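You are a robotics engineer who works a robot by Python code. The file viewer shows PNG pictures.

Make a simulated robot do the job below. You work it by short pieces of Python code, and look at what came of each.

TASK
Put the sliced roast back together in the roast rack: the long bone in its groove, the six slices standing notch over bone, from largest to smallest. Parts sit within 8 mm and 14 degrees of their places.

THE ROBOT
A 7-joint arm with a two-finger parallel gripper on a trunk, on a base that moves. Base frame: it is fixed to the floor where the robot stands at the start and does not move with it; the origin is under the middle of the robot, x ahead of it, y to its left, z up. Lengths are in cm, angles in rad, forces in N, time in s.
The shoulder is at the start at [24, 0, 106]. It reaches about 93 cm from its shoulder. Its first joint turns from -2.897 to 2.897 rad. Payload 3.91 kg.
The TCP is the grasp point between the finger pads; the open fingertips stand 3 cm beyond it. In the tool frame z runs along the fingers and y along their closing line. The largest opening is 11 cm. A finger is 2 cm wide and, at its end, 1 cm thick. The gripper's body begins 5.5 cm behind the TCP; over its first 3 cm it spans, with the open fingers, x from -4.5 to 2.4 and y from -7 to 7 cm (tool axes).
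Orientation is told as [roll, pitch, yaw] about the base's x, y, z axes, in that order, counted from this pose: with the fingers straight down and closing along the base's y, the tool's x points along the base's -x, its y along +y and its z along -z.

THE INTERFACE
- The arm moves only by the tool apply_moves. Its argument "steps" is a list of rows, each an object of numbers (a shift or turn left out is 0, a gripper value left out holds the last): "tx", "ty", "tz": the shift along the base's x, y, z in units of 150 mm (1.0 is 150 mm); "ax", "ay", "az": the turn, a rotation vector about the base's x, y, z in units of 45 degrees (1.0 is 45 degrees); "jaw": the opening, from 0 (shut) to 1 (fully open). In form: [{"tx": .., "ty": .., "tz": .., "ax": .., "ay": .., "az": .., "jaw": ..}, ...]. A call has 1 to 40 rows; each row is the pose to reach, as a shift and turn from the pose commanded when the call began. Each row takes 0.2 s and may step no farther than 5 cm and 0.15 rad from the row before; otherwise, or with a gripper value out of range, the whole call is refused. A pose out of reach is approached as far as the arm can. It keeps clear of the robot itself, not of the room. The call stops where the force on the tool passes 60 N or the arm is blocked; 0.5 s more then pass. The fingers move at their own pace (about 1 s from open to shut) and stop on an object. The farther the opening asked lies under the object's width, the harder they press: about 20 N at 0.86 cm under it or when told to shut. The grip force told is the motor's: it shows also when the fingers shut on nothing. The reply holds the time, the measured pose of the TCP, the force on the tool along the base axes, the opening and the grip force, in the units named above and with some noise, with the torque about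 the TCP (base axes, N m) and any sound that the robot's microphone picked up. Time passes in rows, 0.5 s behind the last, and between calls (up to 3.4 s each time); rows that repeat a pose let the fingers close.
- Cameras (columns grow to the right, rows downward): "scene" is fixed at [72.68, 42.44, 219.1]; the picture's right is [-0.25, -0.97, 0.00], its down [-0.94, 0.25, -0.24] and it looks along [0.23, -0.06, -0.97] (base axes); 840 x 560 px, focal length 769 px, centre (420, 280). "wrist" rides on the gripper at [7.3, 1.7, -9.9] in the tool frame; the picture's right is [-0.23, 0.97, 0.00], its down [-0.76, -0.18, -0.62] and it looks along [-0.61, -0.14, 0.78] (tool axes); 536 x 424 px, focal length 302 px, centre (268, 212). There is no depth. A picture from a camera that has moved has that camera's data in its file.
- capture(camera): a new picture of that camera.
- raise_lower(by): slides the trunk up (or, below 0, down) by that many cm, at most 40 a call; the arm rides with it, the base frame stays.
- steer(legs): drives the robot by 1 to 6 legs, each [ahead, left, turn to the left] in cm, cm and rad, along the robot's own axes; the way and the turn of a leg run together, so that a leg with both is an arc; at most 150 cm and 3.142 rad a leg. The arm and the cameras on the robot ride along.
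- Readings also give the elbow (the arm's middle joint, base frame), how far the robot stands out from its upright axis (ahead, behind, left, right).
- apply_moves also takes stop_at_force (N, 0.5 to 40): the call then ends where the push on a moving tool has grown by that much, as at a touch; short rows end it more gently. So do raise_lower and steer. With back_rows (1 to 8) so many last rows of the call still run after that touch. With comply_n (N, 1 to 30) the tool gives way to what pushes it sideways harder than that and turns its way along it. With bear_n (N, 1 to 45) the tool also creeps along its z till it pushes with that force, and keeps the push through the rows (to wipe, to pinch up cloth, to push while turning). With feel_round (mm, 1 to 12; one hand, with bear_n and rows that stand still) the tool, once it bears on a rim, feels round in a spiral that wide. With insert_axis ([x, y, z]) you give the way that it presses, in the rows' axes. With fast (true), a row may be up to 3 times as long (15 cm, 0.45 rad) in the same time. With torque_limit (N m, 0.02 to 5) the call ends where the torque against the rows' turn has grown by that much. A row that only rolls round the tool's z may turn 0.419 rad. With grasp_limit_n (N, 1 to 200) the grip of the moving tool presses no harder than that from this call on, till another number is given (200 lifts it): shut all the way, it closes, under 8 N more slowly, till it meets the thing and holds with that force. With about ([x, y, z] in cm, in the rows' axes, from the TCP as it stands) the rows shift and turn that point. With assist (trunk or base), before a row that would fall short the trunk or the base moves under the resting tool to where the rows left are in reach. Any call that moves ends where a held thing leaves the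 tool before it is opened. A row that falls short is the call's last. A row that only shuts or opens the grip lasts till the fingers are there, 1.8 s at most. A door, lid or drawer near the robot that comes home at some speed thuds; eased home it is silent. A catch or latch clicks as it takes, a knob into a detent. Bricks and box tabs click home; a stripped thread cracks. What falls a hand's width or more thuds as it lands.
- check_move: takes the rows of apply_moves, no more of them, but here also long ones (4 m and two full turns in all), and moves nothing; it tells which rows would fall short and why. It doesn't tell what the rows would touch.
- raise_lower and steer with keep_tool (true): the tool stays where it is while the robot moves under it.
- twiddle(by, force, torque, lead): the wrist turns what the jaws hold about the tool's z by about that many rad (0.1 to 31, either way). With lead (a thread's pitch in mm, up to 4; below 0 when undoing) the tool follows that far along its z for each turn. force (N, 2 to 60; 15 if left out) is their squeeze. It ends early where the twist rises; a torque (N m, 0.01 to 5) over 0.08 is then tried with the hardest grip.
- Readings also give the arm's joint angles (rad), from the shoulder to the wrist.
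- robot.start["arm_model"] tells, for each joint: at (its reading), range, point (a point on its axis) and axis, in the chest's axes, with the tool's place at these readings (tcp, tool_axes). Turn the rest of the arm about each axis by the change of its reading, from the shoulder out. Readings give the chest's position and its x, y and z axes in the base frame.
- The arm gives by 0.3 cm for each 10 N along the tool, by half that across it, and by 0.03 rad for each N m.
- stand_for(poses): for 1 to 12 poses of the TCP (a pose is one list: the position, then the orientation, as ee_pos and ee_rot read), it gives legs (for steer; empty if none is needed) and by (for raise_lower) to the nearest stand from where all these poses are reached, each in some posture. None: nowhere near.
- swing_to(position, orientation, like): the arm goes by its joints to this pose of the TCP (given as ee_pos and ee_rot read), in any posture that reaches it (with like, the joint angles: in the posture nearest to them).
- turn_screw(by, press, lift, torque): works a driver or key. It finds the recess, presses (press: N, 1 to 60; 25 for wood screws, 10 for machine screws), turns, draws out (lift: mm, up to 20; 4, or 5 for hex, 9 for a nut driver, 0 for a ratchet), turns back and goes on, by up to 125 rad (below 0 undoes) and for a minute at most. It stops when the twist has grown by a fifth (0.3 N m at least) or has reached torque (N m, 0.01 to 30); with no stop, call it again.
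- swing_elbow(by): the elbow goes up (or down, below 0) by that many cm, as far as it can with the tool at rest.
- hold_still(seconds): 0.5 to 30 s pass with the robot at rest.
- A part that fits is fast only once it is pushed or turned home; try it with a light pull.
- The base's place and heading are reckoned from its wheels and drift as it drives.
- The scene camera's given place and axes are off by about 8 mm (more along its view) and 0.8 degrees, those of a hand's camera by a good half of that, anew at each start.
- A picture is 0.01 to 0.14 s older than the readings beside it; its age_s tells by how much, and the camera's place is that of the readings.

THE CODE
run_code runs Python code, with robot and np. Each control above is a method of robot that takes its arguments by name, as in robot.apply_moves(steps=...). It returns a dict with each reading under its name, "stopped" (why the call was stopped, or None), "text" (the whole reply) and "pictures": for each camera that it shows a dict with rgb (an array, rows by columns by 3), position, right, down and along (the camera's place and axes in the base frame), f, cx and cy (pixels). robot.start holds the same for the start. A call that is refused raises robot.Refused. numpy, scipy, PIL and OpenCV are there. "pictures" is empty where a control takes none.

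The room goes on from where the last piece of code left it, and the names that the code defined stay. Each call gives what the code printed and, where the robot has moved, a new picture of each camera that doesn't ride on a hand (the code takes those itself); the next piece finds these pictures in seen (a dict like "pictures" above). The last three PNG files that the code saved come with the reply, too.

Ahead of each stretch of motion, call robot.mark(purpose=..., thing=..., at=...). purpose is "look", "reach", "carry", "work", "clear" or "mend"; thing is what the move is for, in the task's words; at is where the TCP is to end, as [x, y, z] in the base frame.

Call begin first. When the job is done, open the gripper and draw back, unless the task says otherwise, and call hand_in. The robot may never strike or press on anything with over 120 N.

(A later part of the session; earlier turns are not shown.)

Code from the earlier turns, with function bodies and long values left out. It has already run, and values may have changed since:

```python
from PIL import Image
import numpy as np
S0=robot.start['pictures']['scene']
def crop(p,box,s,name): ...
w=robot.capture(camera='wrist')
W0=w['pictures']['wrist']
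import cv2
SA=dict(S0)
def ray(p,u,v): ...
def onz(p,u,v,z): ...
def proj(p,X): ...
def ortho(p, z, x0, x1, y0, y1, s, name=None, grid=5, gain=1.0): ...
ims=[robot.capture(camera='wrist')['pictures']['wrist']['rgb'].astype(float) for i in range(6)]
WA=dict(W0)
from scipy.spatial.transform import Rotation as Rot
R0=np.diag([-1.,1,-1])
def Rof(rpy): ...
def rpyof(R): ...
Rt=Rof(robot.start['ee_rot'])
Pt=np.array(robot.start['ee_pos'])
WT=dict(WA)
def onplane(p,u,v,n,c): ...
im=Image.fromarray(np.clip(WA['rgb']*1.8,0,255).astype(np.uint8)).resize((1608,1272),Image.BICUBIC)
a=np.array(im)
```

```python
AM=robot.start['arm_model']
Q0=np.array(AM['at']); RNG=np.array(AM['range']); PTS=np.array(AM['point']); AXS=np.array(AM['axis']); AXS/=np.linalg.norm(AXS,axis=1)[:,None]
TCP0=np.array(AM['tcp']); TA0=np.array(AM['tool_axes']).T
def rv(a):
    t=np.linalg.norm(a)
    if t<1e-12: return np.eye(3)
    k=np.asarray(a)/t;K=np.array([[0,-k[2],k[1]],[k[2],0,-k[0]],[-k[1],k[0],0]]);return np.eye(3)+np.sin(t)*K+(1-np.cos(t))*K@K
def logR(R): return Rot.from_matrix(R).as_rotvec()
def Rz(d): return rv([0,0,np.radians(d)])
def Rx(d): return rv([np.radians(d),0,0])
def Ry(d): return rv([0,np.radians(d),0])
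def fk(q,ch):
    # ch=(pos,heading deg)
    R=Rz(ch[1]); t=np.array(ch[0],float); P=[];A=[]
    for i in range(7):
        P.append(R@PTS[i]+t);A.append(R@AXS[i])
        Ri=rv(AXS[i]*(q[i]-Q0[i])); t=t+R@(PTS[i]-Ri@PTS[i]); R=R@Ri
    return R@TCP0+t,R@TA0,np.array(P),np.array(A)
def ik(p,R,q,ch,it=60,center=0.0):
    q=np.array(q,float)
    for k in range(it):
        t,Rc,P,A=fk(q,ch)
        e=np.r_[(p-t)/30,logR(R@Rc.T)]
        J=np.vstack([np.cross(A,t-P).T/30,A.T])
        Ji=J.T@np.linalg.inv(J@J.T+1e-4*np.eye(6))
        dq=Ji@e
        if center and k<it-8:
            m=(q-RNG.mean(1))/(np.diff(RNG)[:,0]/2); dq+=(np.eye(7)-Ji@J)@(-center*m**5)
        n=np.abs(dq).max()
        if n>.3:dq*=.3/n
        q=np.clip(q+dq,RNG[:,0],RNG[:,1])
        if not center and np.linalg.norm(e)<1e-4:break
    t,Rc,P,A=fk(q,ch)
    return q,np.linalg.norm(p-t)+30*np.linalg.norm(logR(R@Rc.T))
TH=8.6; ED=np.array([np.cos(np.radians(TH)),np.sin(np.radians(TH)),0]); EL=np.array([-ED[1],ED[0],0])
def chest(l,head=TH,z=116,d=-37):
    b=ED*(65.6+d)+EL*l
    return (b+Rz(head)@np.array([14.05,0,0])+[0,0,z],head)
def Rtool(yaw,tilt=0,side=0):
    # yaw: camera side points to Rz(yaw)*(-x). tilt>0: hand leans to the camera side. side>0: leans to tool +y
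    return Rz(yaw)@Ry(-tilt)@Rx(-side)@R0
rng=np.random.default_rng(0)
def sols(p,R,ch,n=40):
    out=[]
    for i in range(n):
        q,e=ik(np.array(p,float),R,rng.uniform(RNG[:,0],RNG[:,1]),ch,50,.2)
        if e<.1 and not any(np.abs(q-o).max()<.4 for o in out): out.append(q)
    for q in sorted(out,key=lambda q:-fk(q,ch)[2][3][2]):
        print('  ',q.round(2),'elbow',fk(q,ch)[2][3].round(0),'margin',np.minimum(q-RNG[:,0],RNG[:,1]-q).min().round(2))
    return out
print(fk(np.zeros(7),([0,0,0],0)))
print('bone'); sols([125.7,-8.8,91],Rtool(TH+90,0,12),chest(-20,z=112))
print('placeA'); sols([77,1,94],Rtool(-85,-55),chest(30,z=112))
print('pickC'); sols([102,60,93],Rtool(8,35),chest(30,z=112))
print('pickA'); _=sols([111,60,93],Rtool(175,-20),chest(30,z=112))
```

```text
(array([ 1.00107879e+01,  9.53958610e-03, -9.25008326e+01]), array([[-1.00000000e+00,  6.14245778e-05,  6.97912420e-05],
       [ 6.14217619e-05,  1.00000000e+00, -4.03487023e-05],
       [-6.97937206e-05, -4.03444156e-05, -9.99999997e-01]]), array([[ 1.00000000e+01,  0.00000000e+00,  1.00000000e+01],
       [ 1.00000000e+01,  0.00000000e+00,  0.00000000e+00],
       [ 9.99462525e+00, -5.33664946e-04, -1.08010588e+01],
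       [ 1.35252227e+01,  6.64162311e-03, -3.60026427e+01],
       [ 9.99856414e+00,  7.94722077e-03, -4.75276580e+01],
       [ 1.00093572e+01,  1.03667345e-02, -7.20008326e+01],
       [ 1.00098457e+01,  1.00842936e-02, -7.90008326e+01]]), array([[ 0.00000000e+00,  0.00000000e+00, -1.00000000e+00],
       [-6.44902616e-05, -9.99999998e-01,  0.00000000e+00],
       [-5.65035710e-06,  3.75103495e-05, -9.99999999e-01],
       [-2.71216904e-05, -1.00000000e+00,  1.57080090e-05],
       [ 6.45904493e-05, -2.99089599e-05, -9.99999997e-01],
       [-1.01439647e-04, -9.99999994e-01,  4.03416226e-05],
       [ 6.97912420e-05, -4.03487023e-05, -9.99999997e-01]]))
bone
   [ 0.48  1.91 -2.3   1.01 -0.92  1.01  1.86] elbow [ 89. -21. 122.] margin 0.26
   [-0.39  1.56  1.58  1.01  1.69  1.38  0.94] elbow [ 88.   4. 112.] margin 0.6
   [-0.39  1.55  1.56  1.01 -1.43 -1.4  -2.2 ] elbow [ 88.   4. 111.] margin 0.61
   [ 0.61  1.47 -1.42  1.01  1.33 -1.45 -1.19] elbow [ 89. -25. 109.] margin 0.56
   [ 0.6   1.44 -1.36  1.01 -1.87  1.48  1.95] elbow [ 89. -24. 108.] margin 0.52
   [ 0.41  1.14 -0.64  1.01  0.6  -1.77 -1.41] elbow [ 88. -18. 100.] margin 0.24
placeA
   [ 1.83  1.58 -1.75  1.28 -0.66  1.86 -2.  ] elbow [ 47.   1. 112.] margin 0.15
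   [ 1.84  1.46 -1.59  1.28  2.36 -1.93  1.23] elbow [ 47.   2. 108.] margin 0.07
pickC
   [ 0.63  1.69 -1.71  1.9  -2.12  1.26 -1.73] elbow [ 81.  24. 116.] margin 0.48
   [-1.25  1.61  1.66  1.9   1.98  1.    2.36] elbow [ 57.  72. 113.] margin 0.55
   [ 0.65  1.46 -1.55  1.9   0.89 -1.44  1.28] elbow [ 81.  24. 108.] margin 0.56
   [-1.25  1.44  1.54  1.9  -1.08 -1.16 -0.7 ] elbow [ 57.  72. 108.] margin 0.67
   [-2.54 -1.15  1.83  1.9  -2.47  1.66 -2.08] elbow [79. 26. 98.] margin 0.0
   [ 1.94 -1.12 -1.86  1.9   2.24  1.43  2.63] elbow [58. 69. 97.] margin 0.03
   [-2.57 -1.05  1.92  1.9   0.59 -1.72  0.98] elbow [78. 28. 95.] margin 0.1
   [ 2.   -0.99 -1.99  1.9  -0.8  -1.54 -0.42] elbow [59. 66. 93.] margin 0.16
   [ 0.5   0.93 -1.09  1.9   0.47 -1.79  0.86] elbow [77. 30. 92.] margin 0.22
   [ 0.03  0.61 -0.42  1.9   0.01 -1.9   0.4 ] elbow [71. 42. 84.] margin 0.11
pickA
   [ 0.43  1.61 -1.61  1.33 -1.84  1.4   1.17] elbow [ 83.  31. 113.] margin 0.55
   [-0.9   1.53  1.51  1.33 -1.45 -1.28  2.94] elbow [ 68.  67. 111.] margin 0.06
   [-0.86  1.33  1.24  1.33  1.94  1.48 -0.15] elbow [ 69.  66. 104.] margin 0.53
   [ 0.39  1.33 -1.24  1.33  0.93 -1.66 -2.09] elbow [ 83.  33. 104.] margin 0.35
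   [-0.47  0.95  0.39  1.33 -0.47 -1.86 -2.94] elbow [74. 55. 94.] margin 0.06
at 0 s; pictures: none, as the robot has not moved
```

```python
from scipy.optimize import least_squares
Z=np.zeros(7)
WOFF=20.5
def swivel_solutions(p,R,ch,n=72):
    # all postures, sampled over the elbow's swivel
    S=np.array(ch[0])+Rz(ch[1])@[10,0,0]; Wc=np.array(p)-R[:,2]*WOFF
    v=Wc-S; D=np.linalg.norm(v); a=np.hypot(36,3.52); 
    if D>2*a-.3: return []
    v/=D; hh=np.sqrt(a*a-D*D/4); g=np.arctan2(3.52,36)
    q4=2*np.arctan2(hh,D/2)-2*g*ELS
    up=np.array([0,0,1.])-v*v[2]; up/=np.linalg.norm(up); rt=np.cross(v,up)
    out=[]
    for s in np.linspace(-np.pi,np.pi,n,endpoint=False):
        e=np.cos(s)*up+np.sin(s)*rt; E=S+v*D/2+e*hh
        u=(E-S)/a; ax=np.cross(u,(Wc-E)); ax/=np.linalg.norm(ax)
        u=rv(ax*g*ELS)@u
        Ru=np.stack([np.cross(-ax,-u),-ax,-u],1) # upper arm frame
        M=Rz(-ch[1])@Ru
        e1=Rot.from_matrix(M).as_euler('ZYZ')
        Rf=Ru@rv([0,-q4,0]); e2=Rot.from_matrix(Rf.T@R@R0.T).as_euler('ZYZ')
        wrap=lambda x:(x+np.pi)%(2*np.pi)-np.pi
        for f1 in(0,1):
            A1=-e1 if f1==0 else -np.array([e1[0]+np.pi,-e1[1],e1[2]+np.pi])
            for f2 in(0,1):
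                A2=-e2 if f2==0 else -np.array([e2[0]+np.pi,-e2[1],e2[2]+np.pi])
                q=wrap(np.r_[A1,q4,A2]); m=np.minimum(q-RNG[:,0],RNG[:,1]-q).min()
                if m>0: out.append((m,np.degrees(s),q,E))
    return out
for ELS in(1,-1):
    o=swivel_solutions(np.array([102,60,93.]),Rtool(8,35),chest(30,z=112)); print(ELS,len(o),fk(o[0][2],chest(30,z=112))[0],o[0][3],fk(o[0][2],chest(30,z=112))[2][3])
```

```text
1 127 [110.66019324  64.22765699  92.55693401] [67.82980582 47.39748493 83.70236853] [72.37731722 49.61692799 88.60434833]
-1 129 [101.9978263   60.01188873  93.00198789] [67.82980582 47.39748493 83.70236853] [67.83266835 47.40490164 83.70299061]
at 0 s; pictures: none, as the robot has not moved
```

```python
ELS=-1
def best(p,R,ch,fam,zmin=101):
    o=[s for s in swivel_solutions(np.array(p,float),R,ch,36) if s[2][1]>0 and s[3][2]>zmin and np.sign(s[2][2])==fam[0] and np.sign(s[2][5])==fam[1]]
    return max(o,key=lambda s:s[0]) if o else None
def tcp_for(c,R,dep=2.2): return np.array(c,float)-R[:,2]*dep
def show(poses,ls,zs,fam):
    for z in zs:
        for l in ls:
            ch=chest(l,z=z); s=''
            for nme,(c,R) in poses.items():
                b=best(tcp_for(c,R),R,ch,fam); s+=' %s:%s'%(nme,'%.2f'%b[0] if b else ' -- ')
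            print('z',z,'l',l,s)
pl={}
for th in(40,50):
    pl['A%d'%th]=([77,3,91],Rtool(-85,-(90-th))); pl['D%d'%th]=([76,-3.3,91],Rtool(-85,-(90-th))); pl['F%d'%th]=([75,-7.5,91],Rtool(-85,-(90-th)))
for fam in[(1,1),(-1,1)]:
    print(fam); show(pl,[-10,0,10,15,20,25],[106,116],fam)
pk={'A1':([111,60.5,90.5],Rtool(175,-15)),'B1':([101,77,90.5],Rtool(198,-15)),'C':([103.5,60,90.5],Rtool(7,42)),'D':([113,71,90.5],Rtool(0,42)),'E1':([112.5,78.5,90.5],Rtool(195,-20)),'F':([104,52.5,90.5],Rtool(110,42))}
show(pk,[0,10,15,20,25,30],[106,116],(-1,1))
```

```text
(1, 1)
z 106 l -10  A40:0.02 D40:0.09 F40:0.11 A50: --  D50:0.04 F50:0.10
z 106 l 0  A40:0.09 D40:0.10 F40:0.10 A50:0.08 D50:0.09 F50:0.10
z 106 l 10  A40:0.06 D40:0.04 F40:0.07 A50:0.11 D50:0.13 F50:0.14
z 106 l 15  A40:0.04 D40:0.08 F40:0.08 A50:0.13 D50:0.15 F50:0.13
z 106 l 20  A40:0.07 D40:0.06 F40:0.01 A50:0.14 D50:0.11 F50:0.08
z 106 l 25  A40:0.03 D40: --  F40: --  A50:0.10 D50:0.06 F50:0.03
z 116 l -10  A40:0.08 D40:0.15 F40:0.21 A50:0.01 D50:0.07 F50:0.12
z 116 l 0  A40:0.22 D40:0.23 F40:0.24 A50:0.19 D50:0.23 F50:0.24
z 116 l 10  A40:0.19 D40:0.18 F40:0.17 A50:0.22 D50:0.24 F50:0.25
z 116 l 15  A40:0.17 D40:0.14 F40:0.12 A50:0.20 D50:0.21 F50:0.20
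z 116 l 20  A40:0.13 D40:0.09 F40:0.05 A50:0.17 D50:0.16 F50:0.14
z 116 l 25  A40:0.08 D40:0.03 F40: --  A50:0.12 D50:0.09 F50:0.07
(-1, 1)
z 106 l -10  A40:0.02 D40:0.09 F40:0.16 A50: --  D50:0.04 F50:0.10
z 106 l 0  A40:0.22 D40:0.34 F40:0.43 A50:0.17 D50:0.27 F50:0.35
z 106 l 10  A40:0.49 D40:0.46 F40:0.37 A50:0.41 D50:0.42 F50:0.42
z 106 l 15  A40:0.46 D40:0.36 F40:0.34 A50:0.44 D50:0.42 F50:0.34
z 106 l 20  A40:0.40 D40:0.32 F40:0.27 A50:0.42 D50:0.33 F50:0.32
z 106 l 25  A40:0.35 D40:0.26 F40:0.19 A50:0.36 D50:0.32 F50:0.25
z 116 l -10  A40:0.08 D40:0.15 F40:0.21 A50:0.01 D50:0.07 F50:0.12
z 116 l 0  A40:0.27 D40:0.39 F40:0.47 A50:0.19 D50:0.30 F50:0.38
z 116 l 10  A40:0.53 D40:0.55 F40:0.46 A50:0.44 D50:0.54 F50:0.54
z 116 l 15  A40:0.58 D40:0.47 F40:0.44 A50:0.54 D50:0.53 F50:0.45
z 116 l 20  A40:0.48 D40:0.42 F40:0.39 A50:0.55 D50:0.44 F50:0.45
z 116 l 25  A40:0.45 D40:0.36 F40:0.29 A50:0.47 D50:0.43 F50:0.39
z 106 l 0  A1: --  B1: --  C:0.50 D: --  E1: --  F:0.70
z 106 l 10  A1:0.47 B1: --  C:0.48 D:0.52 E1: --  F:0.68
z 106 l 15  A1:0.46 B1:0.51 C:0.49 D:0.58 E1: --  F:0.68
z 106 l 20  A1:0.46 B1:0.50 C:0.51 D:0.58 E1: --  F:0.65
z 106 l 25  A1:0.46 B1:0.49 C:0.54 D:0.58 E1:0.37 F:0.60
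z 106 l 30  A1:0.47 B1:0.49 C:0.58 D:0.58 E1:0.56 F:0.58
z 116 l 0  A1: --  B1: --  C:0.60 D: --  E1: --  F:0.80
z 116 l 10  A1:0.59 B1: --  C:0.55 D:0.43 E1: --  F:0.81
z 116 l 15  A1:0.59 B1:0.64 C:0.53 D:0.64 E1: --  F:0.79
z 116 l 20  A1:0.58 B1:0.63 C:0.51 D:0.62 E1: --  F:0.75
z 116 l 25  A1:0.59 B1:0.62 C:0.49 D:0.61 E1:0.40 F:0.71
z 116 l 30  A1:0.60 B1:0.62 C:0.47 D:0.59 E1:0.69 F:0.71
at 0 s; pictures: none, as the robot has not moved
```

```python
import pickle
ST={}
def upd(r):
    if 'ee_pos' in r:
        ST.update(r); ST['p']=np.array(r['ee_pos'],float); ST['R']=Rof(r['ee_rot']); ST['q']=np.array(r['joint angles'])
        ca=np.array(r['chest axes']); ST['ch']=(np.array(r['chest position']),np.degrees(np.arctan2(ca[0][1],ca[0][0])))
    return r
def rep(r):
    print('stop:',r['stopped'],'| p',r['ee_pos'],'rot',r['ee_rot'],'| F',r['wrist_force'],'M',r['moment'],'| open',r['opening'],'grip',r['gripper_force'],'\n q',r['joint angles'],'elbow',r['elbow'],'base',r['robot x, y, heading'],'chest',r['chest position'])
    for k in r:
        if 'sound' in k or 'hear' in k: print(k,r[k])
upd(robot.start)
ch=(np.array([14.05,0,115.6]),0)
pT=np.array([59.6,-11.9,114.]); RT=Rtool(90,0,5)
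o=[s for s in swivel_solutions(pT,RT,ch,36) if s[2][1]>0 and s[2][2]<0 and s[2][5]>0]
for s in o: print(round(s[0],2),round(s[1]),s[2].round(2),s[3].round(0))
for l in(-25,-20,-15,-10):
    R=Rtool(TH+92,0,12); b=best(tcp_for([126.3,-8.7,88],R,3),R,chest(l,z=115.6),(-1,1)); print(l,b)
```

```text
0.08 70 [ 1.58  2.08 -1.26  2.15 -1.04  1.46  2.21] [ 27. -31. 134.]
0.23 80 [ 1.53  1.94 -1.2   2.15 -1.12  1.59  2.28] [ 29. -33. 130.]
0.28 90 [ 1.46  1.79 -1.14  2.15 -1.2   1.73  2.34] [ 31. -34. 125.]
0.13 100 [ 1.39  1.66 -1.07  2.15 -1.27  1.88  2.4 ] [ 33. -35. 120.]
-25 (np.float64(0.6542015408913362), np.float64(90.0), array([ 0.55175835,  1.51000846, -1.60488575,  1.02096717, -1.69570779,
        1.32069403,  2.02130539]), array([ 90.23870938, -27.65314173, 113.29323431]))
-20 (np.float64(0.6543015899830835), np.float64(90.0), array([ 0.61336096,  1.50990841, -1.60386215,  0.99380965, -1.67715661,
        1.31332242,  1.93003186]), array([ 88.76040965, -24.80914061, 113.29323431]))
-15 (np.float64(0.6545033474744888), np.float64(90.0), array([ 0.65936614,  1.50970665, -1.60179805,  0.93809203, -1.65421236,
        1.30672986,  1.82503997]), array([ 87.38357609, -21.40185304, 113.29323431]))
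-10 (np.float64(0.6548208360443453), np.float64(90.0), array([ 0.68608165,  1.50938916, -1.59855018,  0.84793248, -1.62622323,
        1.30172902,  1.70402227]), array([ 86.23841688, -17.3363227 , 113.29323431]))
at 0 s; pictures: none, as the robot has not moved
```

```python
pT=np.array([62.8,-19.4,113.]); RT=Rtool(90,0,5)
b=best(pT,RT,ch,(-1,1)); print(b)
robot.mark(purpose='reach',thing='the long bone',at=[125.7,-8.8,91])
r=upd(robot.raise_lower(by=9.5)); rep(r)
try:
    r=upd(robot.swing_to(position=pT.tolist(),orientation=rpyof(RT).tolist(),like=b[2].tolist())); rep(r); print(r['text'])
except robot.Refused as e: print('refused',e)
```

```text
(np.float64(0.29404733474050104), np.float64(90.0), array([ 1.51107764,  1.7879295 , -1.22796561,  1.98003911, -1.27358265,
        1.71308267,  2.10706244]), array([ 29.44218054, -34.63970187, 124.51099566]))
stop: None | p [39.32, -39.23, 116.89] rot [0.0, 0.0, -0.001] | F [0.2, 0.1, 0.9] M [0.02, 0.02, 0.0] | open 11.02 grip 0.1 
 q [0.134, 1.986, 1.264, 1.906, 1.075, 1.7, 1.004] elbow [55.77, -7.54, 131.0] base [-0.04, -0.38, -0.002] chest [14.02, 0.05, 115.56]
refused it found no way there; nothing moved
at 2 s; pictures: scene
```

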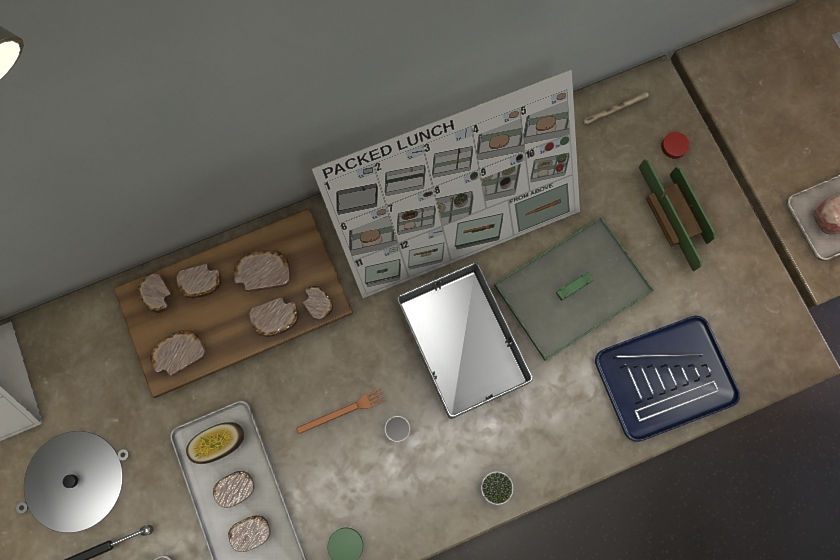

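```python
from scipy.optimize import minimize
def swingdev(q0,q1,ch,n=15):
    P=np.array([fk(q0+(q1-q0)*s,ch)[0] for s in np.linspace(0,1,n)])
    a,b=P[0],P[-1]; t=np.clip((P-a)@(b-a)/((b-a)@(b-a)),0,1)
    return np.linalg.norm(P-(a+t[:,None]*(b-a)),axis=1).max(), min(a[2],b[2])-P[:,2].min(), P
q0=ST['q']; ch=ST['ch']
for ztgt in(120,130,145):
  for q3m,q5m in[(-.3,-.3),(-.8,-.8),(-1.2,-1.2)]:
    def cost(q):
        d,s,P=swingdev(q0,q,ch,9); t,R,_,_=fk(q,ch)
        return d+2*max(0,s-3)+.5*abs(t[2]-ztgt)+.1*abs(t[1]+25)
    bd=[(-1,2),(.3,2),(-2,q3m),(.3,2),(-2,q5m),(.4,1.5),(1.5,1.6)]
    res=minimize(cost,[.5,1.3,q3m,.5,q5m,.5,1.5],bounds=bd,method='SLSQP',options=dict(maxiter=40))
    t,R,P,_=fk(res.x,ch); d,s,_=swingdev(q0,res.x,ch)
    print(ztgt,res.x.round(2),'dev %.1f sink %.1f'%(d,s),t.round(0),'zaxis',R[:,2].round(2))
```

```text
120 [-0.08  0.37 -0.3   2.   -0.3   1.5   1.5 ] dev 16.7 sink 0.0 [ 51.  17. 120.] zaxis [-0.71  0.13  0.69]
120 [-0.31  0.98 -0.8   2.   -0.8   1.5   1.5 ] dev 25.7 sink 0.0 [ 29.  37. 120.] zaxis [-0.98  0.04 -0.19]
120 [-1.    2.   -1.2   2.   -1.48  1.5   1.5 ] dev 27.9 sink 0.0 [ -0.  42. 120.] zaxis [-0.17  0.44 -0.88]
130 [-0.75  2.   -0.3   2.   -0.3   1.5   1.5 ] dev 12.1 sink 0.0 [  9.   7. 143.] zaxis [-0.6  -0.31 -0.74]
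130 [ 2.    1.46 -0.8   2.   -0.8   1.5   1.5 ] dev 42.4 sink 0.0 [ 50. -25. 127.] zaxis [ 0.61  0.53 -0.59]
130 [-1.   2.  -1.2  2.  -2.   1.5  1.5] dev 25.7 sink 0.0 [  1.  50. 127.] zaxis [-0.12  0.83 -0.55]
145 [-0.78  2.   -0.3   2.   -0.3   1.38  1.5 ] dev 12.2 sink 0.0 [  7.   6. 145.] zaxis [-0.66 -0.36 -0.65]
145 [-1.    2.   -0.8   2.   -0.8   0.64  1.5 ] dev 22.2 sink 0.0 [-12.  20. 145.] zaxis [-0.96 -0.2  -0.22]
145 [-1.    2.   -1.2   1.99 -2.    0.4   1.5 ] dev 29.7 sink 0.0 [-16.  40. 136.] zaxis [-0.93  0.35 -0.1 ]
at 2 s; pictures: none, as the robot has not moved
```

```python
pT=np.array([88,-24,116.]); RT=Rtool(88,0,15)
o=[s for s in swivel_solutions(pT,RT,ch,36) if s[2][1]>0 and s[2][2]<0 and s[2][5]>0]
for s in o: print(round(s[0],2),round(s[1]),s[2].round(2),s[3].round(0))
def plen(P): return np.linalg.norm(np.diff(P,axis=0),axis=1).sum()
for s in o:
  if round(s[1]) not in (70,90,110): continue
  qT=s[2]
  def cost(q):
    d1,s1,P1=swingdev(q0,q,ch,9); d2,s2,P2=swingdev(q,qT,ch,9)
    return plen(P1)+plen(P2)+5*max(0,d1-17)+5*max(0,d2-15)+5*max(0,s1-3)+5*max(0,s2-3)+5*max(0,113-P1[-1,2])
  bst=None
  for x0 in([.3,1.4,0,.4,0,.1,1.5],[.3,1.5,1.2,.4,-.5,.1,1.5],[.3,1.5,1.2,.4,1,.1,1.5],[.3,1.5,-.5,.4,-1,.1,1.5]):
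    res=minimize(cost,x0,bounds=[(-1,2),(.8,2),(-2,2),(.3,2),(-2,2),(-1,1.5),(1.5,1.6)],method='SLSQP',options=dict(maxiter=50))
    if bst is None or res.fun<bst.fun: bst=res
  q=bst.x; d1,s1,P1=swingdev(q0,q,ch); d2,s2,P2=swingdev(q,qT,ch); t,R,P,_=fk(q,ch)
  print(round(s[1]),q.round(2),'len %.0f %.0f dev %.1f %.1f sink %.1f %.1f'%(plen(P1),plen(P2),d1,d2,s1,s2),t.round(0),R[:,2].round(2)); print(P2[::2].round(0).tolist())
```

```text
0.07 60 [ 0.89  2.09 -1.89  1.   -0.99  1.35  1.65] [ 47. -22. 132.]
0.16 70 [ 0.91  2.01 -1.72  1.   -1.15  1.42  1.69] [ 47. -24. 130.]
0.24 80 [ 0.92  1.92 -1.57  1.   -1.31  1.5   1.72] [ 47. -25. 128.]
0.32 90 [ 0.91  1.84 -1.42  1.   -1.46  1.58  1.74] [ 48. -25. 126.]
0.34 100 [ 0.89  1.76 -1.27  1.   -1.62  1.67  1.74] [ 49. -25. 123.]
0.26 110 [ 0.86  1.68 -1.12  1.   -1.77  1.75  1.73] [ 50. -25. 121.]
0.18 120 [ 0.82  1.61 -0.97  1.   -1.93  1.83  1.7 ] [ 51. -24. 119.]
0.1 130 [ 0.76  1.54 -0.82  1.   -2.09  1.91  1.67] [ 52. -23. 117.]
0.03 140 [ 0.7   1.49 -0.66  1.   -2.26  1.98  1.62] [ 53. -22. 115.]
70 [ 1.44  0.8  -0.26  1.7   0.23  1.5   1.5 ] len 55 77 dev 16.9 15.0 sink 0.0 2.1 [ 34. -36. 133.] [-0.32  0.66  0.68]
[[34.0, -36.0, 133.0], [49.0, -31.0, 136.0], [61.0, -23.0, 135.0], [71.0, -16.0, 130.0], [78.0, -12.0, 123.0], [83.0, -12.0, 117.0], [86.0, -17.0, 114.0], [88.0, -24.0, 116.0]]
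90 [ 1.26  0.8  -0.05  1.65  0.08  1.5   1.5 ] len 51 73 dev 17.0 15.0 sink 0.0 0.6 [ 37. -37. 133.] [-0.3   0.66  0.69]
[[37.0, -37.0, 133.0], [50.0, -31.0, 136.0], [62.0, -24.0, 135.0], [71.0, -18.0, 132.0], [78.0, -14.0, 126.0], [83.0, -13.0, 120.0], [87.0, -17.0, 116.0], [88.0, -24.0, 116.0]]
110 [ 0.6   0.8   0.48  1.1  -0.43  1.5   1.5 ] len 55 58 dev 17.0 15.1 sink 0.0 0.0 [ 65. -43. 119.] [-0.03  0.2   0.98]
[[65.0, -43.0, 119.0], [73.0, -34.0, 126.0], [78.0, -25.0, 129.0], [83.0, -18.0, 129.0], [86.0, -13.0, 126.0], [88.0, -13.0, 121.0], [89.0, -17.0, 118.0], [88.0, -24.0, 116.0]]
at 2 s; pictures: none, as the robot has not moved
```

```python
def row(p,R,jaw=None,p0=None,Rr=None):
    p0=ST['p'] if p0 is None else p0; Rr=ST['R'] if Rr is None else Rr
    d=(np.asarray(p)-p0)/15; a=logR(R@Rr.T)/(np.pi/4)
    o=dict(tx=float(d[0]),ty=float(d[1]),tz=float(d[2]),ax=float(a[0]),ay=float(a[1]),az=float(a[2]))
    if jaw is not None:o['jaw']=float(np.clip(jaw/11,0,1))
    return o
def emul(seq,l):
    c=chest(l,z=ST['ch'][0][2]); M=Rz(ST['ch'][1]-c[1])
    rows=[row(M@(np.array(p,float)-c[0])+ST['ch'][0],M@R) for p,R in seq]
    return robot.check_move(steps=rows)['text']
for l in(15,22):
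    RA=Rtool(-85,-48)
    seq=[([90,10,105],Rtool(98,0)),([90,20,105],Rtool(180,0)),([85,10,105],Rtool(240,-20)),([77,1,103],RA),([77,1,93],RA),([75,-9,93],RA)]
    print(l,emul(seq,l))
```

```text
15 would fall short: row 3, 4 (row 3: joint 6, 7 at its end (1 is at the shoulder); short by 1.3 cm and 0.646 rad; another posture of the arm reaches the last pose; with assist the robot looks for a place from which the rows are in reach)
22 would fall short: row 3, 4 (row 3: joint 6, 7 at its end (1 is at the shoulder); short by 1.2 cm and 0.593 rad; another posture of the arm reaches the last pose; with assist the robot looks for a place from which the rows are in reach)
at 2 s; pictures: scene
```

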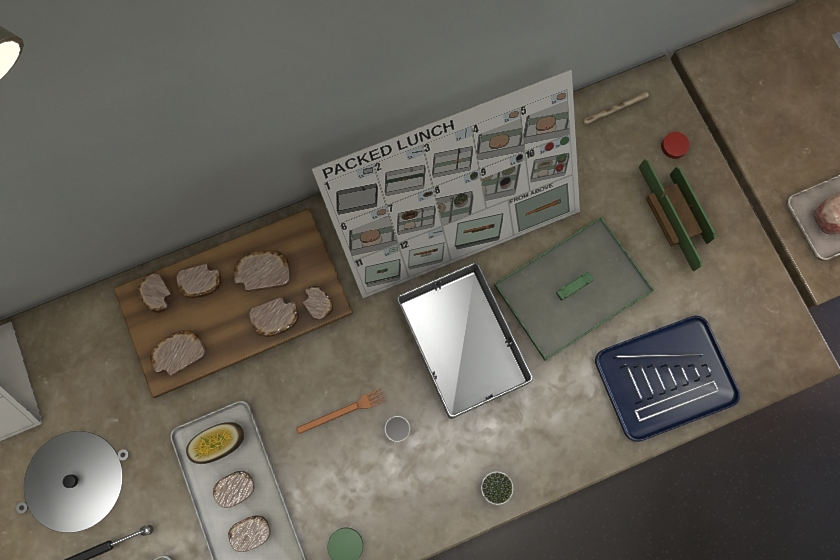

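```python
pT=np.array([86,-24,116.]); RT=Rtool(88,0,12)
qT=[s for s in swivel_solutions(pT,RT,ch,36) if s[2][1]>0 and s[2][2]<0 and s[2][5]>0 and round(s[1])==90][0][2]
def wz(qa,qb): return min(fk(qa+(qb-qa)*s,ch)[2][5][2] for s in np.linspace(0,1,7))
cands=[]
for q6m in(.4,.9):
  def cost(q):
    d1,s1,P1=swingdev(q0,q,ch,9); d2,s2,P2=swingdev(q,qT,ch,9)
    return plen(P1)+plen(P2)+5*max(0,d1-17)+5*max(0,d2-16)+5*max(0,s1-3)+5*max(0,s2-3)+5*max(0,118-P1[-1,2])+5*max(0,108-fk(q,ch)[2][5][2])
  for x0 in([.3,1.4,0,.4,0,.3,1.5],[.3,1.5,1.2,.4,-.5,.3,1.5],[.3,1.5,-.5,.4,-1,.3,1.5]):
    res=minimize(cost,x0,bounds=[(-1,2),(.8,2),(-2,2),(.3,2),(-2,2),(.25,q6m),(1.4,1.5)],method='SLSQP',options=dict(maxiter=50))
    q=res.x; d1,s1,P1=swingdev(q0,q,ch); d2,s2,P2=swingdev(q,qT,ch); t,R,P,_=fk(q,ch); cands.append(q)
    print(q.round(2),'len %.0f %.0f dev %.1f %.1f sink %.1f %.1f wz %.0f %.0f'%(plen(P1),plen(P2),d1,d2,s1,s2,wz(q0,q),wz(q,qT)),t.round(0),R[:,2].round(2)); print(P1[::2].round(0).tolist(),P2[::2].round(0).tolist())
```

```text
[-0.83  0.8   0.46  1.89 -0.27  0.4   1.5 ] len 82 103 dev 17.0 16.9 sink 0.0 0.0 wz 121 121 [ 71.  18. 141.] [ 0.21 -0.13  0.97]
[[39.0, -39.0, 117.0], [39.0, -39.0, 119.0], [40.0, -38.0, 125.0], [45.0, -34.0, 133.0], [53.0, -26.0, 140.0], [61.0, -14.0, 144.0], [68.0, 1.0, 145.0], [71.0, 18.0, 141.0]] [[71.0, 18.0, 141.0], [67.0, 21.0, 149.0], [63.0, 26.0, 152.0], [64.0, 31.0, 149.0], [72.0, 32.0, 141.0], [82.0, 24.0, 130.0], [89.0, 3.0, 120.0], [86.0, -24.0, 116.0]]
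[ 1.85  0.8  -0.14  2.    0.39  0.4   1.5 ] len 77 93 dev 17.2 15.9 sink 0.0 0.2 wz 125 125 [ 16. -42. 146.] [-0.04  0.03  1.  ]
[[39.0, -39.0, 117.0], [23.0, -42.0, 122.0], [11.0, -39.0, 130.0], [5.0, -33.0, 139.0], [6.0, -29.0, 147.0], [10.0, -29.0, 151.0], [15.0, -35.0, 151.0], [16.0, -42.0, 146.0]] [[16.0, -42.0, 146.0], [33.0, -42.0, 148.0], [50.0, -37.0, 147.0], [65.0, -29.0, 142.0], [76.0, -22.0, 134.0], [82.0, -18.0, 124.0], [85.0, -19.0, 117.0], [86.0, -24.0, 116.0]]
[ 1.85  0.8  -0.14  2.    0.39  0.4   1.5 ] len 77 93 dev 17.2 15.9 sink 0.0 0.2 wz 125 125 [ 16. -42. 146.] [-0.04  0.03  1.  ]
[[39.0, -39.0, 117.0], [23.0, -42.0, 122.0], [11.0, -39.0, 130.0], [5.0, -33.0, 139.0], [6.0, -29.0, 147.0], [10.0, -29.0, 151.0], [15.0, -35.0, 151.0], [16.0, -42.0, 146.0]] [[16.0, -42.0, 146.0], [33.0, -42.0, 148.0], [50.0, -37.0, 147.0], [65.0, -29.0, 142.0], [76.0, -22.0, 134.0], [82.0, -18.0, 124.0], [85.0, -19.0, 117.0], [86.0, -24.0, 116.0]]
[-0.4   0.8   0.42  1.66 -0.53  0.9   1.5 ] len 77 82 dev 17.0 16.3 sink 0.0 0.0 wz 116 116 [ 76.   7. 136.] [-0.1   0.1   0.99]
[[39.0, -39.0, 117.0], [37.0, -39.0, 120.0], [37.0, -37.0, 126.0], [41.0, -34.0, 133.0], [48.0, -28.0, 139.0], [58.0, -19.0, 143.0], [68.0, -7.0, 142.0], [76.0, 7.0, 136.0]] [[76.0, 7.0, 136.0], [73.0, 13.0, 142.0], [73.0, 19.0, 144.0], [75.0, 23.0, 141.0], [80.0, 22.0, 135.0], [86.0, 13.0, 126.0], [89.0, -3.0, 119.0], [86.0, -24.0, 116.0]]
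[ 1.51  0.8  -0.15  1.86  0.37  0.9   1.49] len 63 83 dev 17.1 16.1 sink 0.0 0.4 wz 123 123 [ 28. -41. 142.] [-0.25  0.32  0.91]
[[39.0, -39.0, 117.0], [27.0, -42.0, 122.0], [17.0, -40.0, 129.0], [12.0, -36.0, 136.0], [13.0, -33.0, 142.0], [17.0, -33.0, 146.0], [23.0, -35.0, 146.0], [28.0, -41.0, 142.0]] [[28.0, -41.0, 142.0], [43.0, -36.0, 144.0], [57.0, -28.0, 143.0], [68.0, -21.0, 138.0], [77.0, -15.0, 130.0], [82.0, -14.0, 122.0], [85.0, -17.0, 117.0], [86.0, -24.0, 116.0]]
[ 1.49  0.8  -0.12  1.84  0.32  0.9   1.5 ] len 63 84 dev 17.0 16.2 sink 0.0 0.4 wz 123 123 [ 28. -41. 142.] [-0.23  0.32  0.92]
[[39.0, -39.0, 117.0], [27.0, -42.0, 122.0], [17.0, -40.0, 128.0], [13.0, -36.0, 136.0], [13.0, -33.0, 142.0], [17.0, -33.0, 146.0], [23.0, -36.0, 146.0], [28.0, -41.0, 142.0]] [[28.0, -41.0, 142.0], [43.0, -36.0, 144.0], [57.0, -29.0, 143.0], [69.0, -21.0, 138.0], [77.0, -16.0, 130.0], [82.0, -14.0, 122.0], [85.0, -17.0, 117.0], [86.0, -24.0, 116.0]]
at 2 s; pictures: none, as the robot has not moved
```

```python
def cost(q):
    d1,s1,P1=swingdev(q0,q,ch,9); d2,s2,P2=swingdev(q,qT,ch,9)
    return plen(P1)+plen(P2)+5*max(0,d1-16)+5*max(0,d2-15)+5*max(0,s1-3)+5*max(0,s2-2)+5*max(0,112-fk(q,ch)[2][5][2])
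res=minimize(cost,[1.26,.8,-.05,1.65,.08,1.45,1.5],bounds=[(-1,2),(.7,2),(-2,2),(.3,2),(-2,2),(.25,1.5),(1.4,1.5)],method='SLSQP',options=dict(maxiter=50))
qM=res.x; d1,s1,P1=swingdev(q0,qM,ch); d2,s2,P2=swingdev(qM,qT,ch); tM,RM,P,_=fk(qM,ch)
print(qM.round(2),d1,d2,s1,s2,plen(P1),plen(P2),tM,P.round(0),wz(q0,qM),wz(qM,qT))
try:
    r=upd(robot.swing_to(position=tM.tolist(),orientation=rpyof(RM).tolist(),like=qM.tolist())); rep(r)
    if np.abs(ST['q']-qM).max()<.6:
        r=upd(robot.swing_to(position=pT.tolist(),orientation=rpyof(RT).tolist(),like=qT.tolist())); rep(r); print(r['text'])
except robot.Refused as e: print('refused',e)
```

```text
[ 1.27  0.7   0.04  1.67 -0.02  1.5   1.5 ] 15.999986894752759 13.936628574850593 0.0 0.5839195553324004 49.27195012740261 71.78872925412266 [ 34.3373391  -38.50121974 128.91402154] [[ 24.   0. 126.]
 [ 24.   0. 116.]
 [ 26.  -7. 107.]
 [ 31. -25.  90.]
 [ 34. -35.  96.]
 [ 38. -52. 114.]
 [ 37. -47. 119.]] 113.59581570426033 113.59581570426033
refused it found no way there; nothing moved
at 2 s; pictures: scene
```

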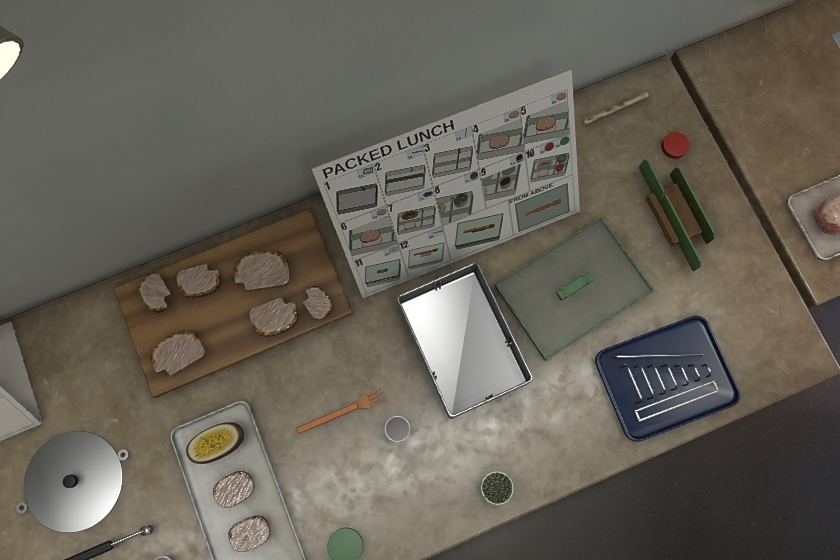

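```python
def cost(x):
    qa,qb=x[:7],x[7:]
    d1,s1,P1=swingdev(q0,qa,ch,7); d2,s2,P2=swingdev(qa,qb,ch,9); tb,Rb,Pb,_=fk(qb,ch)
    return plen(P1)+plen(P2)+np.linalg.norm(tb-[95,-20,114])+5*max(0,d1-11)+5*max(0,d2-9)+5*max(0,s1-1)+5*max(0,s2-1)+5*max(0,117-P2[:,2].min())+3*max(0,P2[:,1].max()+14)+3*max(0,110-wz(qa,qb))+10*Rb[2,2]
outs=[]
for x0 in([.2,1.5,1.2,.5,1,.3,1.4,.5,1.6,-1.2,.5,-1,.5,1.5],[.3,1.3,.3,.5,0,.3,1.4,.5,1.6,-1.2,.5,-1.4,.7,1.5]):
    bd=[(-1,2),(1,2),(-.5,2),(.35,2),(-1.5,2),(.25,1.5),(1.3,1.5),(-1,2),(1,2),(-2,-1.1),(.5,2),(-2,-1.1),(.6,1.6),(1.5,1.7)]
    res=minimize(cost,x0,bounds=bd,method='SLSQP',options=dict(maxiter=60)); outs.append(res.x)
    qa,qb=res.x[:7],res.x[7:]; d1,s1,P1=swingdev(q0,qa,ch); d2,s2,P2=swingdev(qa,qb,ch)
    print(round(res.fun),qa.round(2),qb.round(2),'dev %.1f %.1f sink %.1f %.1f'%(d1,d2,s1,s2),fk(qa,ch)[1][:,2].round(2),fk(qb,ch)[1][:,2].round(2)); print(P1[::2].round(0).tolist(),P2[::2].round(0).tolist())
```

```text
128 [ 1.61  1.   -0.23  1.64  0.4   1.5   1.4 ] [ 1.16  1.51 -1.1   1.67 -2.    1.28  1.51] dev 11.1 9.0 sink 0.0 0.0 [-0.35  0.74  0.58] [ 0.76 -0.03 -0.65]
[[39.0, -39.0, 117.0], [28.0, -41.0, 123.0], [19.0, -39.0, 129.0], [14.0, -36.0, 136.0], [14.0, -32.0, 141.0], [17.0, -31.0, 144.0], [21.0, -33.0, 143.0], [24.0, -37.0, 140.0]] [[24.0, -37.0, 140.0], [38.0, -32.0, 141.0], [51.0, -27.0, 139.0], [62.0, -23.0, 135.0], [70.0, -20.0, 129.0], [77.0, -19.0, 123.0], [83.0, -19.0, 120.0], [87.0, -20.0, 118.0]]
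159 [0.61 1.   0.58 1.11 0.19 1.5  1.4 ] [ 0.68  2.   -1.1   0.5  -1.1   0.6   1.5 ] dev 12.3 9.1 sink 0.0 0.0 [-0.69 -0.04  0.72] [0.97 0.22 0.1 ]
[[39.0, -39.0, 117.0], [36.0, -42.0, 120.0], [34.0, -44.0, 123.0], [34.0, -45.0, 126.0], [36.0, -46.0, 129.0], [39.0, -48.0, 130.0], [44.0, -50.0, 129.0], [50.0, -51.0, 125.0]] [[50.0, -51.0, 125.0], [61.0, -45.0, 138.0], [72.0, -36.0, 147.0], [81.0, -26.0, 152.0], [89.0, -18.0, 153.0], [95.0, -14.0, 152.0], [99.0, -15.0, 152.0], [100.0, -20.0, 154.0]]
at 2 s; pictures: none, as the robot has not moved
```

```python
outs=[]
for x0 in([.2,1.5,1.4,.5,1.5,.3,1.4,.5,1.6,-1.2,.5,-1,.6,1.5],[.3,1.4,.5,.4,0,.3,1.4,.5,1.6,-1.2,.5,-1.4,.7,1.5],[.3,1.4,-.4,.4,-.5,.3,1.4,.5,1.6,-1.2,.5,-1.4,.7,1.5]):
    bd=[(-1,2),(1,2),(-.5,2),(.3,.7),(-1.5,2),(.25,.6),(1.3,1.5),(-1,2),(1,2),(-2,-1.1),(.5,2),(-2,-1.1),(.6,1.6),(1.5,1.7)]
    def cost(x):
        qa,qb=x[:7],x[7:]
        d1,s1,P1=swingdev(q0,qa,ch,7); d2,s2,P2=swingdev(qa,qb,ch,9); tb,Rb,Pb,_=fk(qb,ch)
        return plen(P1)+plen(P2)+np.linalg.norm(tb-[95,-20,114])+3*max(0,d1-14)+5*max(0,d2-10)+5*max(0,s1-1)+5*max(0,s2-1)+5*max(0,116-P2[:,2].min())+3*max(0,P2[:,1].max()+14)+3*max(0,110-wz(qa,qb))+10*Rb[2,2]
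    res=minimize(cost,x0,bounds=bd,method='SLSQP',options=dict(maxiter=80)); outs.append(res.x)
    qa,qb=res.x[:7],res.x[7:]; d1,s1,P1=swingdev(q0,qa,ch); d2,s2,P2=swingdev(qa,qb,ch)
    print(round(res.fun),qa.round(2),qb.round(2),'dev %.1f %.1f sink %.1f %.1f'%(d1,d2,s1,s2),fk(qa,ch)[1][:,2].round(2),fk(qb,ch)[1][:,2].round(2)); print(P1[::2].round(0).tolist(),P2[::2].round(0).tolist())
```

```text
167 [-0.04  1.83  0.87  0.7  -0.29  0.6   1.4 ] [ 1.1   1.26 -1.1   1.31 -1.1   0.6   1.5 ] dev 18.9 10.1 sink 0.0 0.0 [ 0.11 -0.61  0.78] [ 0.87  0.49 -0.04]
[[39.0, -39.0, 117.0], [39.0, -43.0, 122.0], [41.0, -46.0, 130.0], [45.0, -48.0, 139.0], [52.0, -48.0, 148.0], [63.0, -44.0, 156.0], [74.0, -38.0, 162.0], [87.0, -29.0, 163.0]] [[87.0, -29.0, 163.0], [81.0, -29.0, 168.0], [79.0, -26.0, 169.0], [81.0, -21.0, 167.0], [86.0, -18.0, 160.0], [91.0, -17.0, 148.0], [95.0, -19.0, 133.0], [95.0, -21.0, 116.0]]
180 [0.39 1.2  0.59 0.7  0.2  0.6  1.4 ] [ 0.79  1.79 -1.1   0.5  -1.1   0.6   1.5 ] dev 23.0 10.1 sink 0.0 0.0 [ 0.24 -0.78  0.58] [ 0.99  0.1  -0.04]
[[39.0, -39.0, 117.0], [37.0, -45.0, 122.0], [38.0, -49.0, 128.0], [43.0, -53.0, 134.0], [52.0, -55.0, 139.0], [63.0, -56.0, 139.0], [76.0, -56.0, 133.0], [87.0, -55.0, 122.0]] [[87.0, -55.0, 122.0], [90.0, -49.0, 133.0], [93.0, -41.0, 141.0], [96.0, -35.0, 145.0], [99.0, -29.0, 146.0], [101.0, -27.0, 144.0], [102.0, -29.0, 141.0], [102.0, -34.0, 137.0]]
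180 [0.4  1.2  0.6  0.7  0.21 0.6  1.4 ] [ 0.81  1.79 -1.1   0.5  -1.1   0.6   1.5 ] dev 22.9 10.1 sink 0.0 0.0 [ 0.23 -0.79  0.57] [ 1.    0.09 -0.03]
[[39.0, -39.0, 117.0], [37.0, -45.0, 122.0], [38.0, -49.0, 128.0], [43.0, -53.0, 134.0], [51.0, -55.0, 138.0], [63.0, -57.0, 139.0], [75.0, -57.0, 133.0], [86.0, -56.0, 122.0]] [[86.0, -56.0, 122.0], [90.0, -50.0, 133.0], [92.0, -42.0, 141.0], [95.0, -35.0, 146.0], [98.0, -30.0, 146.0], [100.0, -28.0, 144.0], [102.0, -30.0, 141.0], [101.0, -35.0, 138.0]]
at 2 s; pictures: none, as the robot has not moved
```

```python
outs=[]
def cost(x):
    qa,qb=x[:7],x[7:]
    d1,s1,P1=swingdev(q0,qa,ch,7); d2,s2,P2=swingdev(qa,qb,ch,9); tb,Rb,Pb,_=fk(qb,ch)
    return plen(P1)+plen(P2)+np.linalg.norm(tb-[90,-20,114])+6*max(0,d1-11)+6*max(0,d2-11)+5*max(0,s1-1)+5*max(0,s2-1)+5*max(0,114-P2[:,2].min())+3*max(0,P2[:,1].max()+10)+3*max(0,108-wz(qa,qb))+15*Rb[2,2]+5*max(0,36-P1[:,0].min())
for x0 in([0.61,1.,0.58,1.11,0.19,1.5,1.4,1.16,1.51,-1.1,1.67,-2.,1.28,1.51],[1.,.9,0.2,1.6,0.19,1.5,1.4,1.16,1.51,-1.1,1.67,-2.,1.28,1.51],[0,1.,0.5,1.6,-.3,1.2,1.4,1.16,1.51,-1.1,1.67,-2.,1.28,1.51]):
    bd=[(-1,2),(.5,2),(-.5,2),(.35,2.2),(-1.5,2),(.25,1.8),(1.3,1.5),(-1,2),(1,2),(-2,-1.1),(.5,2),(-2.2,-1.1),(.6,1.7),(1.5,1.7)]
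    res=minimize(cost,x0,bounds=bd,method='SLSQP',options=dict(maxiter=80)); outs.append(res.x)
    qa,qb=res.x[:7],res.x[7:]; d1,s1,P1=swingdev(q0,qa,ch); d2,s2,P2=swingdev(qa,qb,ch)
    print(round(res.fun),qa.round(2),qb.round(2),'dev %.1f %.1f sink %.1f %.1f'%(d1,d2,s1,s2),fk(qa,ch)[1][:,2].round(2),fk(qb,ch)[1][:,2].round(2),fk(qa,ch)[2][[3,5]].round(0).tolist()); print(P1[::2].round(0).tolist(),P2[::2].round(0).tolist())
    for q in(qa,qb):
        t,R,_,_=fk(q,ch); print(robot.stand_for(poses=[list(map(float,np.r_[t,rpyof(R)]))])['text'])
```

```text
94 [-0.1   0.98  0.79  1.23 -0.59  1.8   1.38] [ 1.4   1.   -1.1   2.   -2.2   0.75  1.51] dev 11.0 11.1 sink 0.0 0.0 [-0.49  0.29  0.82] [ 0.97  0.18 -0.13] [[55.0, 1.0, 98.0], [83.0, -20.0, 108.0]]
[[39.0, -39.0, 117.0], [38.0, -38.0, 119.0], [39.0, -37.0, 122.0], [42.0, -35.0, 126.0], [48.0, -32.0, 130.0], [56.0, -28.0, 132.0], [64.0, -22.0, 130.0], [73.0, -14.0, 125.0]] [[73.0, -14.0, 125.0], [74.0, -13.0, 132.0], [76.0, -11.0, 134.0], [79.0, -10.0, 133.0], [82.0, -11.0, 130.0], [84.0, -14.0, 125.0], [84.0, -17.0, 120.0], [82.0, -20.0, 114.0]]
legs: [[7.5, 0.0, 0.0]]
by: 0.0
legs: []
by: 0.0
105 [ 0.15  0.81  0.61  1.43 -0.38  1.8   1.4 ] [ 1.32  1.   -1.1   2.   -2.2   0.6   1.51] dev 11.1 13.5 sink 0.0 0.0 [-0.52  0.44  0.73] [0.96 0.28 0.02] [[52.0, -6.0, 93.0], [74.0, -30.0, 108.0]]
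[[39.0, -39.0, 117.0], [37.0, -38.0, 119.0], [36.0, -37.0, 122.0], [37.0, -35.0, 125.0], [41.0, -33.0, 129.0], [48.0, -30.0, 130.0], [56.0, -26.0, 128.0], [63.0, -21.0, 123.0]] [[63.0, -21.0, 123.0], [67.0, -17.0, 129.0], [71.0, -13.0, 132.0], [76.0, -10.0, 131.0], [80.0, -10.0, 129.0], [83.0, -12.0, 125.0], [84.0, -13.0, 121.0], [84.0, -15.0, 117.0]]
legs: [[7.5, 0.0, 0.0]]
by: 0.0
legs: []
by: 0.0
96 [-0.    0.9   0.61  1.36 -0.39  1.8   1.4 ] [ 1.49  1.02 -1.1   1.89 -1.35  0.78  1.51] dev 11.0 11.0 sink 0.0 0.0 [-0.61  0.32  0.73] [ 0.82  0.56 -0.09] [[54.0, -2.0, 95.0], [80.0, -22.0, 110.0]]
[[39.0, -39.0, 117.0], [38.0, -38.0, 119.0], [38.0, -37.0, 122.0], [40.0, -35.0, 126.0], [45.0, -32.0, 130.0], [52.0, -27.0, 131.0], [60.0, -22.0, 130.0], [68.0, -15.0, 125.0]] [[68.0, -15.0, 125.0], [68.0, -14.0, 131.0], [69.0, -12.0, 135.0], [72.0, -11.0, 135.0], [74.0, -10.0, 132.0], [77.0, -12.0, 128.0], [78.0, -15.0, 121.0], [78.0, -19.0, 114.0]]
legs: [[7.5, 0.0, 0.0]]
by: 0.0
legs: []
by: 0.0
at 2 s; pictures: scene
```

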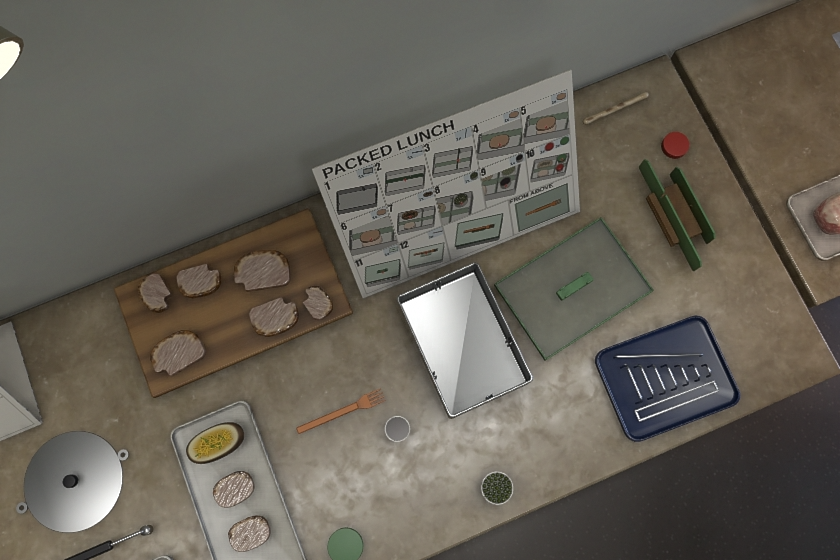

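```python
bd=[(-1,2),(.5,2),(-.5,2),(.35,2.2),(-1.5,2),(.25,1.55),(1.3,1.5),(-1,2),(1.3,2),(-2,-1.15),(.5,2),(-2.0,-1.2),(.8,1.7),(1.5,1.7)]
def cost(x):
    qa,qb=x[:7],x[7:]
    d1,s1,P1=swingdev(q0,qa,ch,7); d2,s2,P2=swingdev(qa,qb,ch,9); tb,Rb,Pb,_=fk(qb,ch)
    return plen(P1)+plen(P2)+np.linalg.norm(tb-[80,-20,114])+6*max(0,d1-12)+6*max(0,d2-13)+5*max(0,s1-1)+5*max(0,s2-1)+5*max(0,114-P2[:,2].min())+3*max(0,P2[:,1].max()+5)+3*max(0,109-wz(qa,qb))+25*Rb[2,2]+5*max(0,36-P1[:,0].min())
res=minimize(cost,np.clip(outs[2],*np.array(bd).T),bounds=bd,method='SLSQP',options=dict(maxiter=100))
qa,qb=res.x[:7],res.x[7:]; d1,s1,P1=swingdev(q0,qa,ch); d2,s2,P2=swingdev(qa,qb,ch)
print(round(res.fun),qa.round(2),qb.round(2),'dev %.1f %.1f sink %.1f %.1f'%(d1,d2,s1,s2),fk(qa,ch)[1][:,2].round(2),fk(qb,ch)[1][:,2].round(2),fk(qa,ch)[2][[3,5]].round(0).tolist()); print(P1[::2].round(0).tolist(),P2[::2].round(0).tolist())
def swing(q):
    t,R,_,_=fk(q,ST['ch'])
    r=upd(robot.swing_to(position=t.tolist(),orientation=rpyof(R).tolist(),like=[float(a) for a in q])); rep(r); return r
if d1<15 and d2<16 and wz(qa,qb)>106:
  try:
    swing(qa)
    if np.abs(ST['q']-qa).max()<.5: swing(qb)
  except robot.Refused as e: print('refused',e)
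```

```text
87 [ 0.04  0.69  0.4   1.6  -0.23  1.55  1.4 ] [ 1.52  1.31 -1.15  1.81 -1.2   1.02  1.51] dev 12.1 13.0 sink 0.0 0.0 [-0.55  0.23  0.8 ] [ 0.69  0.59 -0.42] [[49.0, -2.0, 90.0], [76.0, -17.0, 109.0]]
[[39.0, -39.0, 117.0], [36.0, -39.0, 119.0], [36.0, -37.0, 123.0], [38.0, -35.0, 127.0], [42.0, -31.0, 131.0], [49.0, -26.0, 132.0], [57.0, -20.0, 131.0], [65.0, -13.0, 125.0]] [[65.0, -13.0, 125.0], [65.0, -10.0, 131.0], [66.0, -8.0, 135.0], [67.0, -6.0, 136.0], [70.0, -5.0, 134.0], [74.0, -7.0, 129.0], [76.0, -12.0, 122.0], [76.0, -20.0, 114.0]]
refused it found no way there; nothing moved
at 2 s; pictures: scene
```

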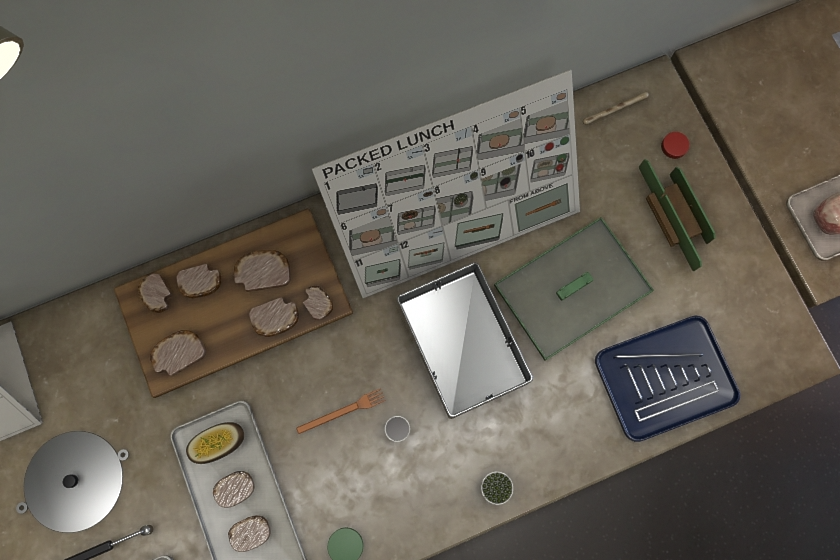

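```python
def e2r(p,R,l=25):
    c=chest(l,z=ST['ch'][0][2]); M=Rz(ST['ch'][1]-c[1]); return M@(np.array(p,float)-c[0])+ST['ch'][0],M@R
RA=Rtool(-85,-48)
test=[e2r(*x) for x in[([95,25,108],Rtool(100,0)),([90,20,105],Rtool(180,0)),([85,10,105],Rtool(240,-20)),([77,1,103],RA),([77,1,93],RA),([75,-9,93],RA)]]
def jl(qs,n):
    out=[]
    for a,b in zip(qs[:-1],qs[1:]):
        for s in np.linspace(0,1,n+1)[1:]: out.append(fk(a+(b-a)*s,ch)[:2])
    return out
def chk(seq): return robot.check_move(steps=[row(p,R) for p,R in seq])['text']
seq=jl([q0,qa,qb,qT],6)
for sq in(seq,seq+test):
    try: print(len(sq),chk(sq))
    except robot.Refused as e: print(e)
```

```text
18 would fall short: row 9 (row 9: joint 6 at its end (1 is at the shoulder); short by 2.9 cm and 5.096 rad; another posture of the arm reaches the last pose; with assist the robot looks for a place from which the rows are in reach)
24 would fall short: row 9, 21, 22, 23, 24 (row 9: joint 6 at its end (1 is at the shoulder); short by 2.9 cm and 5.096 rad; another posture of the arm reaches the last pose; with assist the robot looks for a place from which the rows are in reach)
at 2 s; pictures: scene
```

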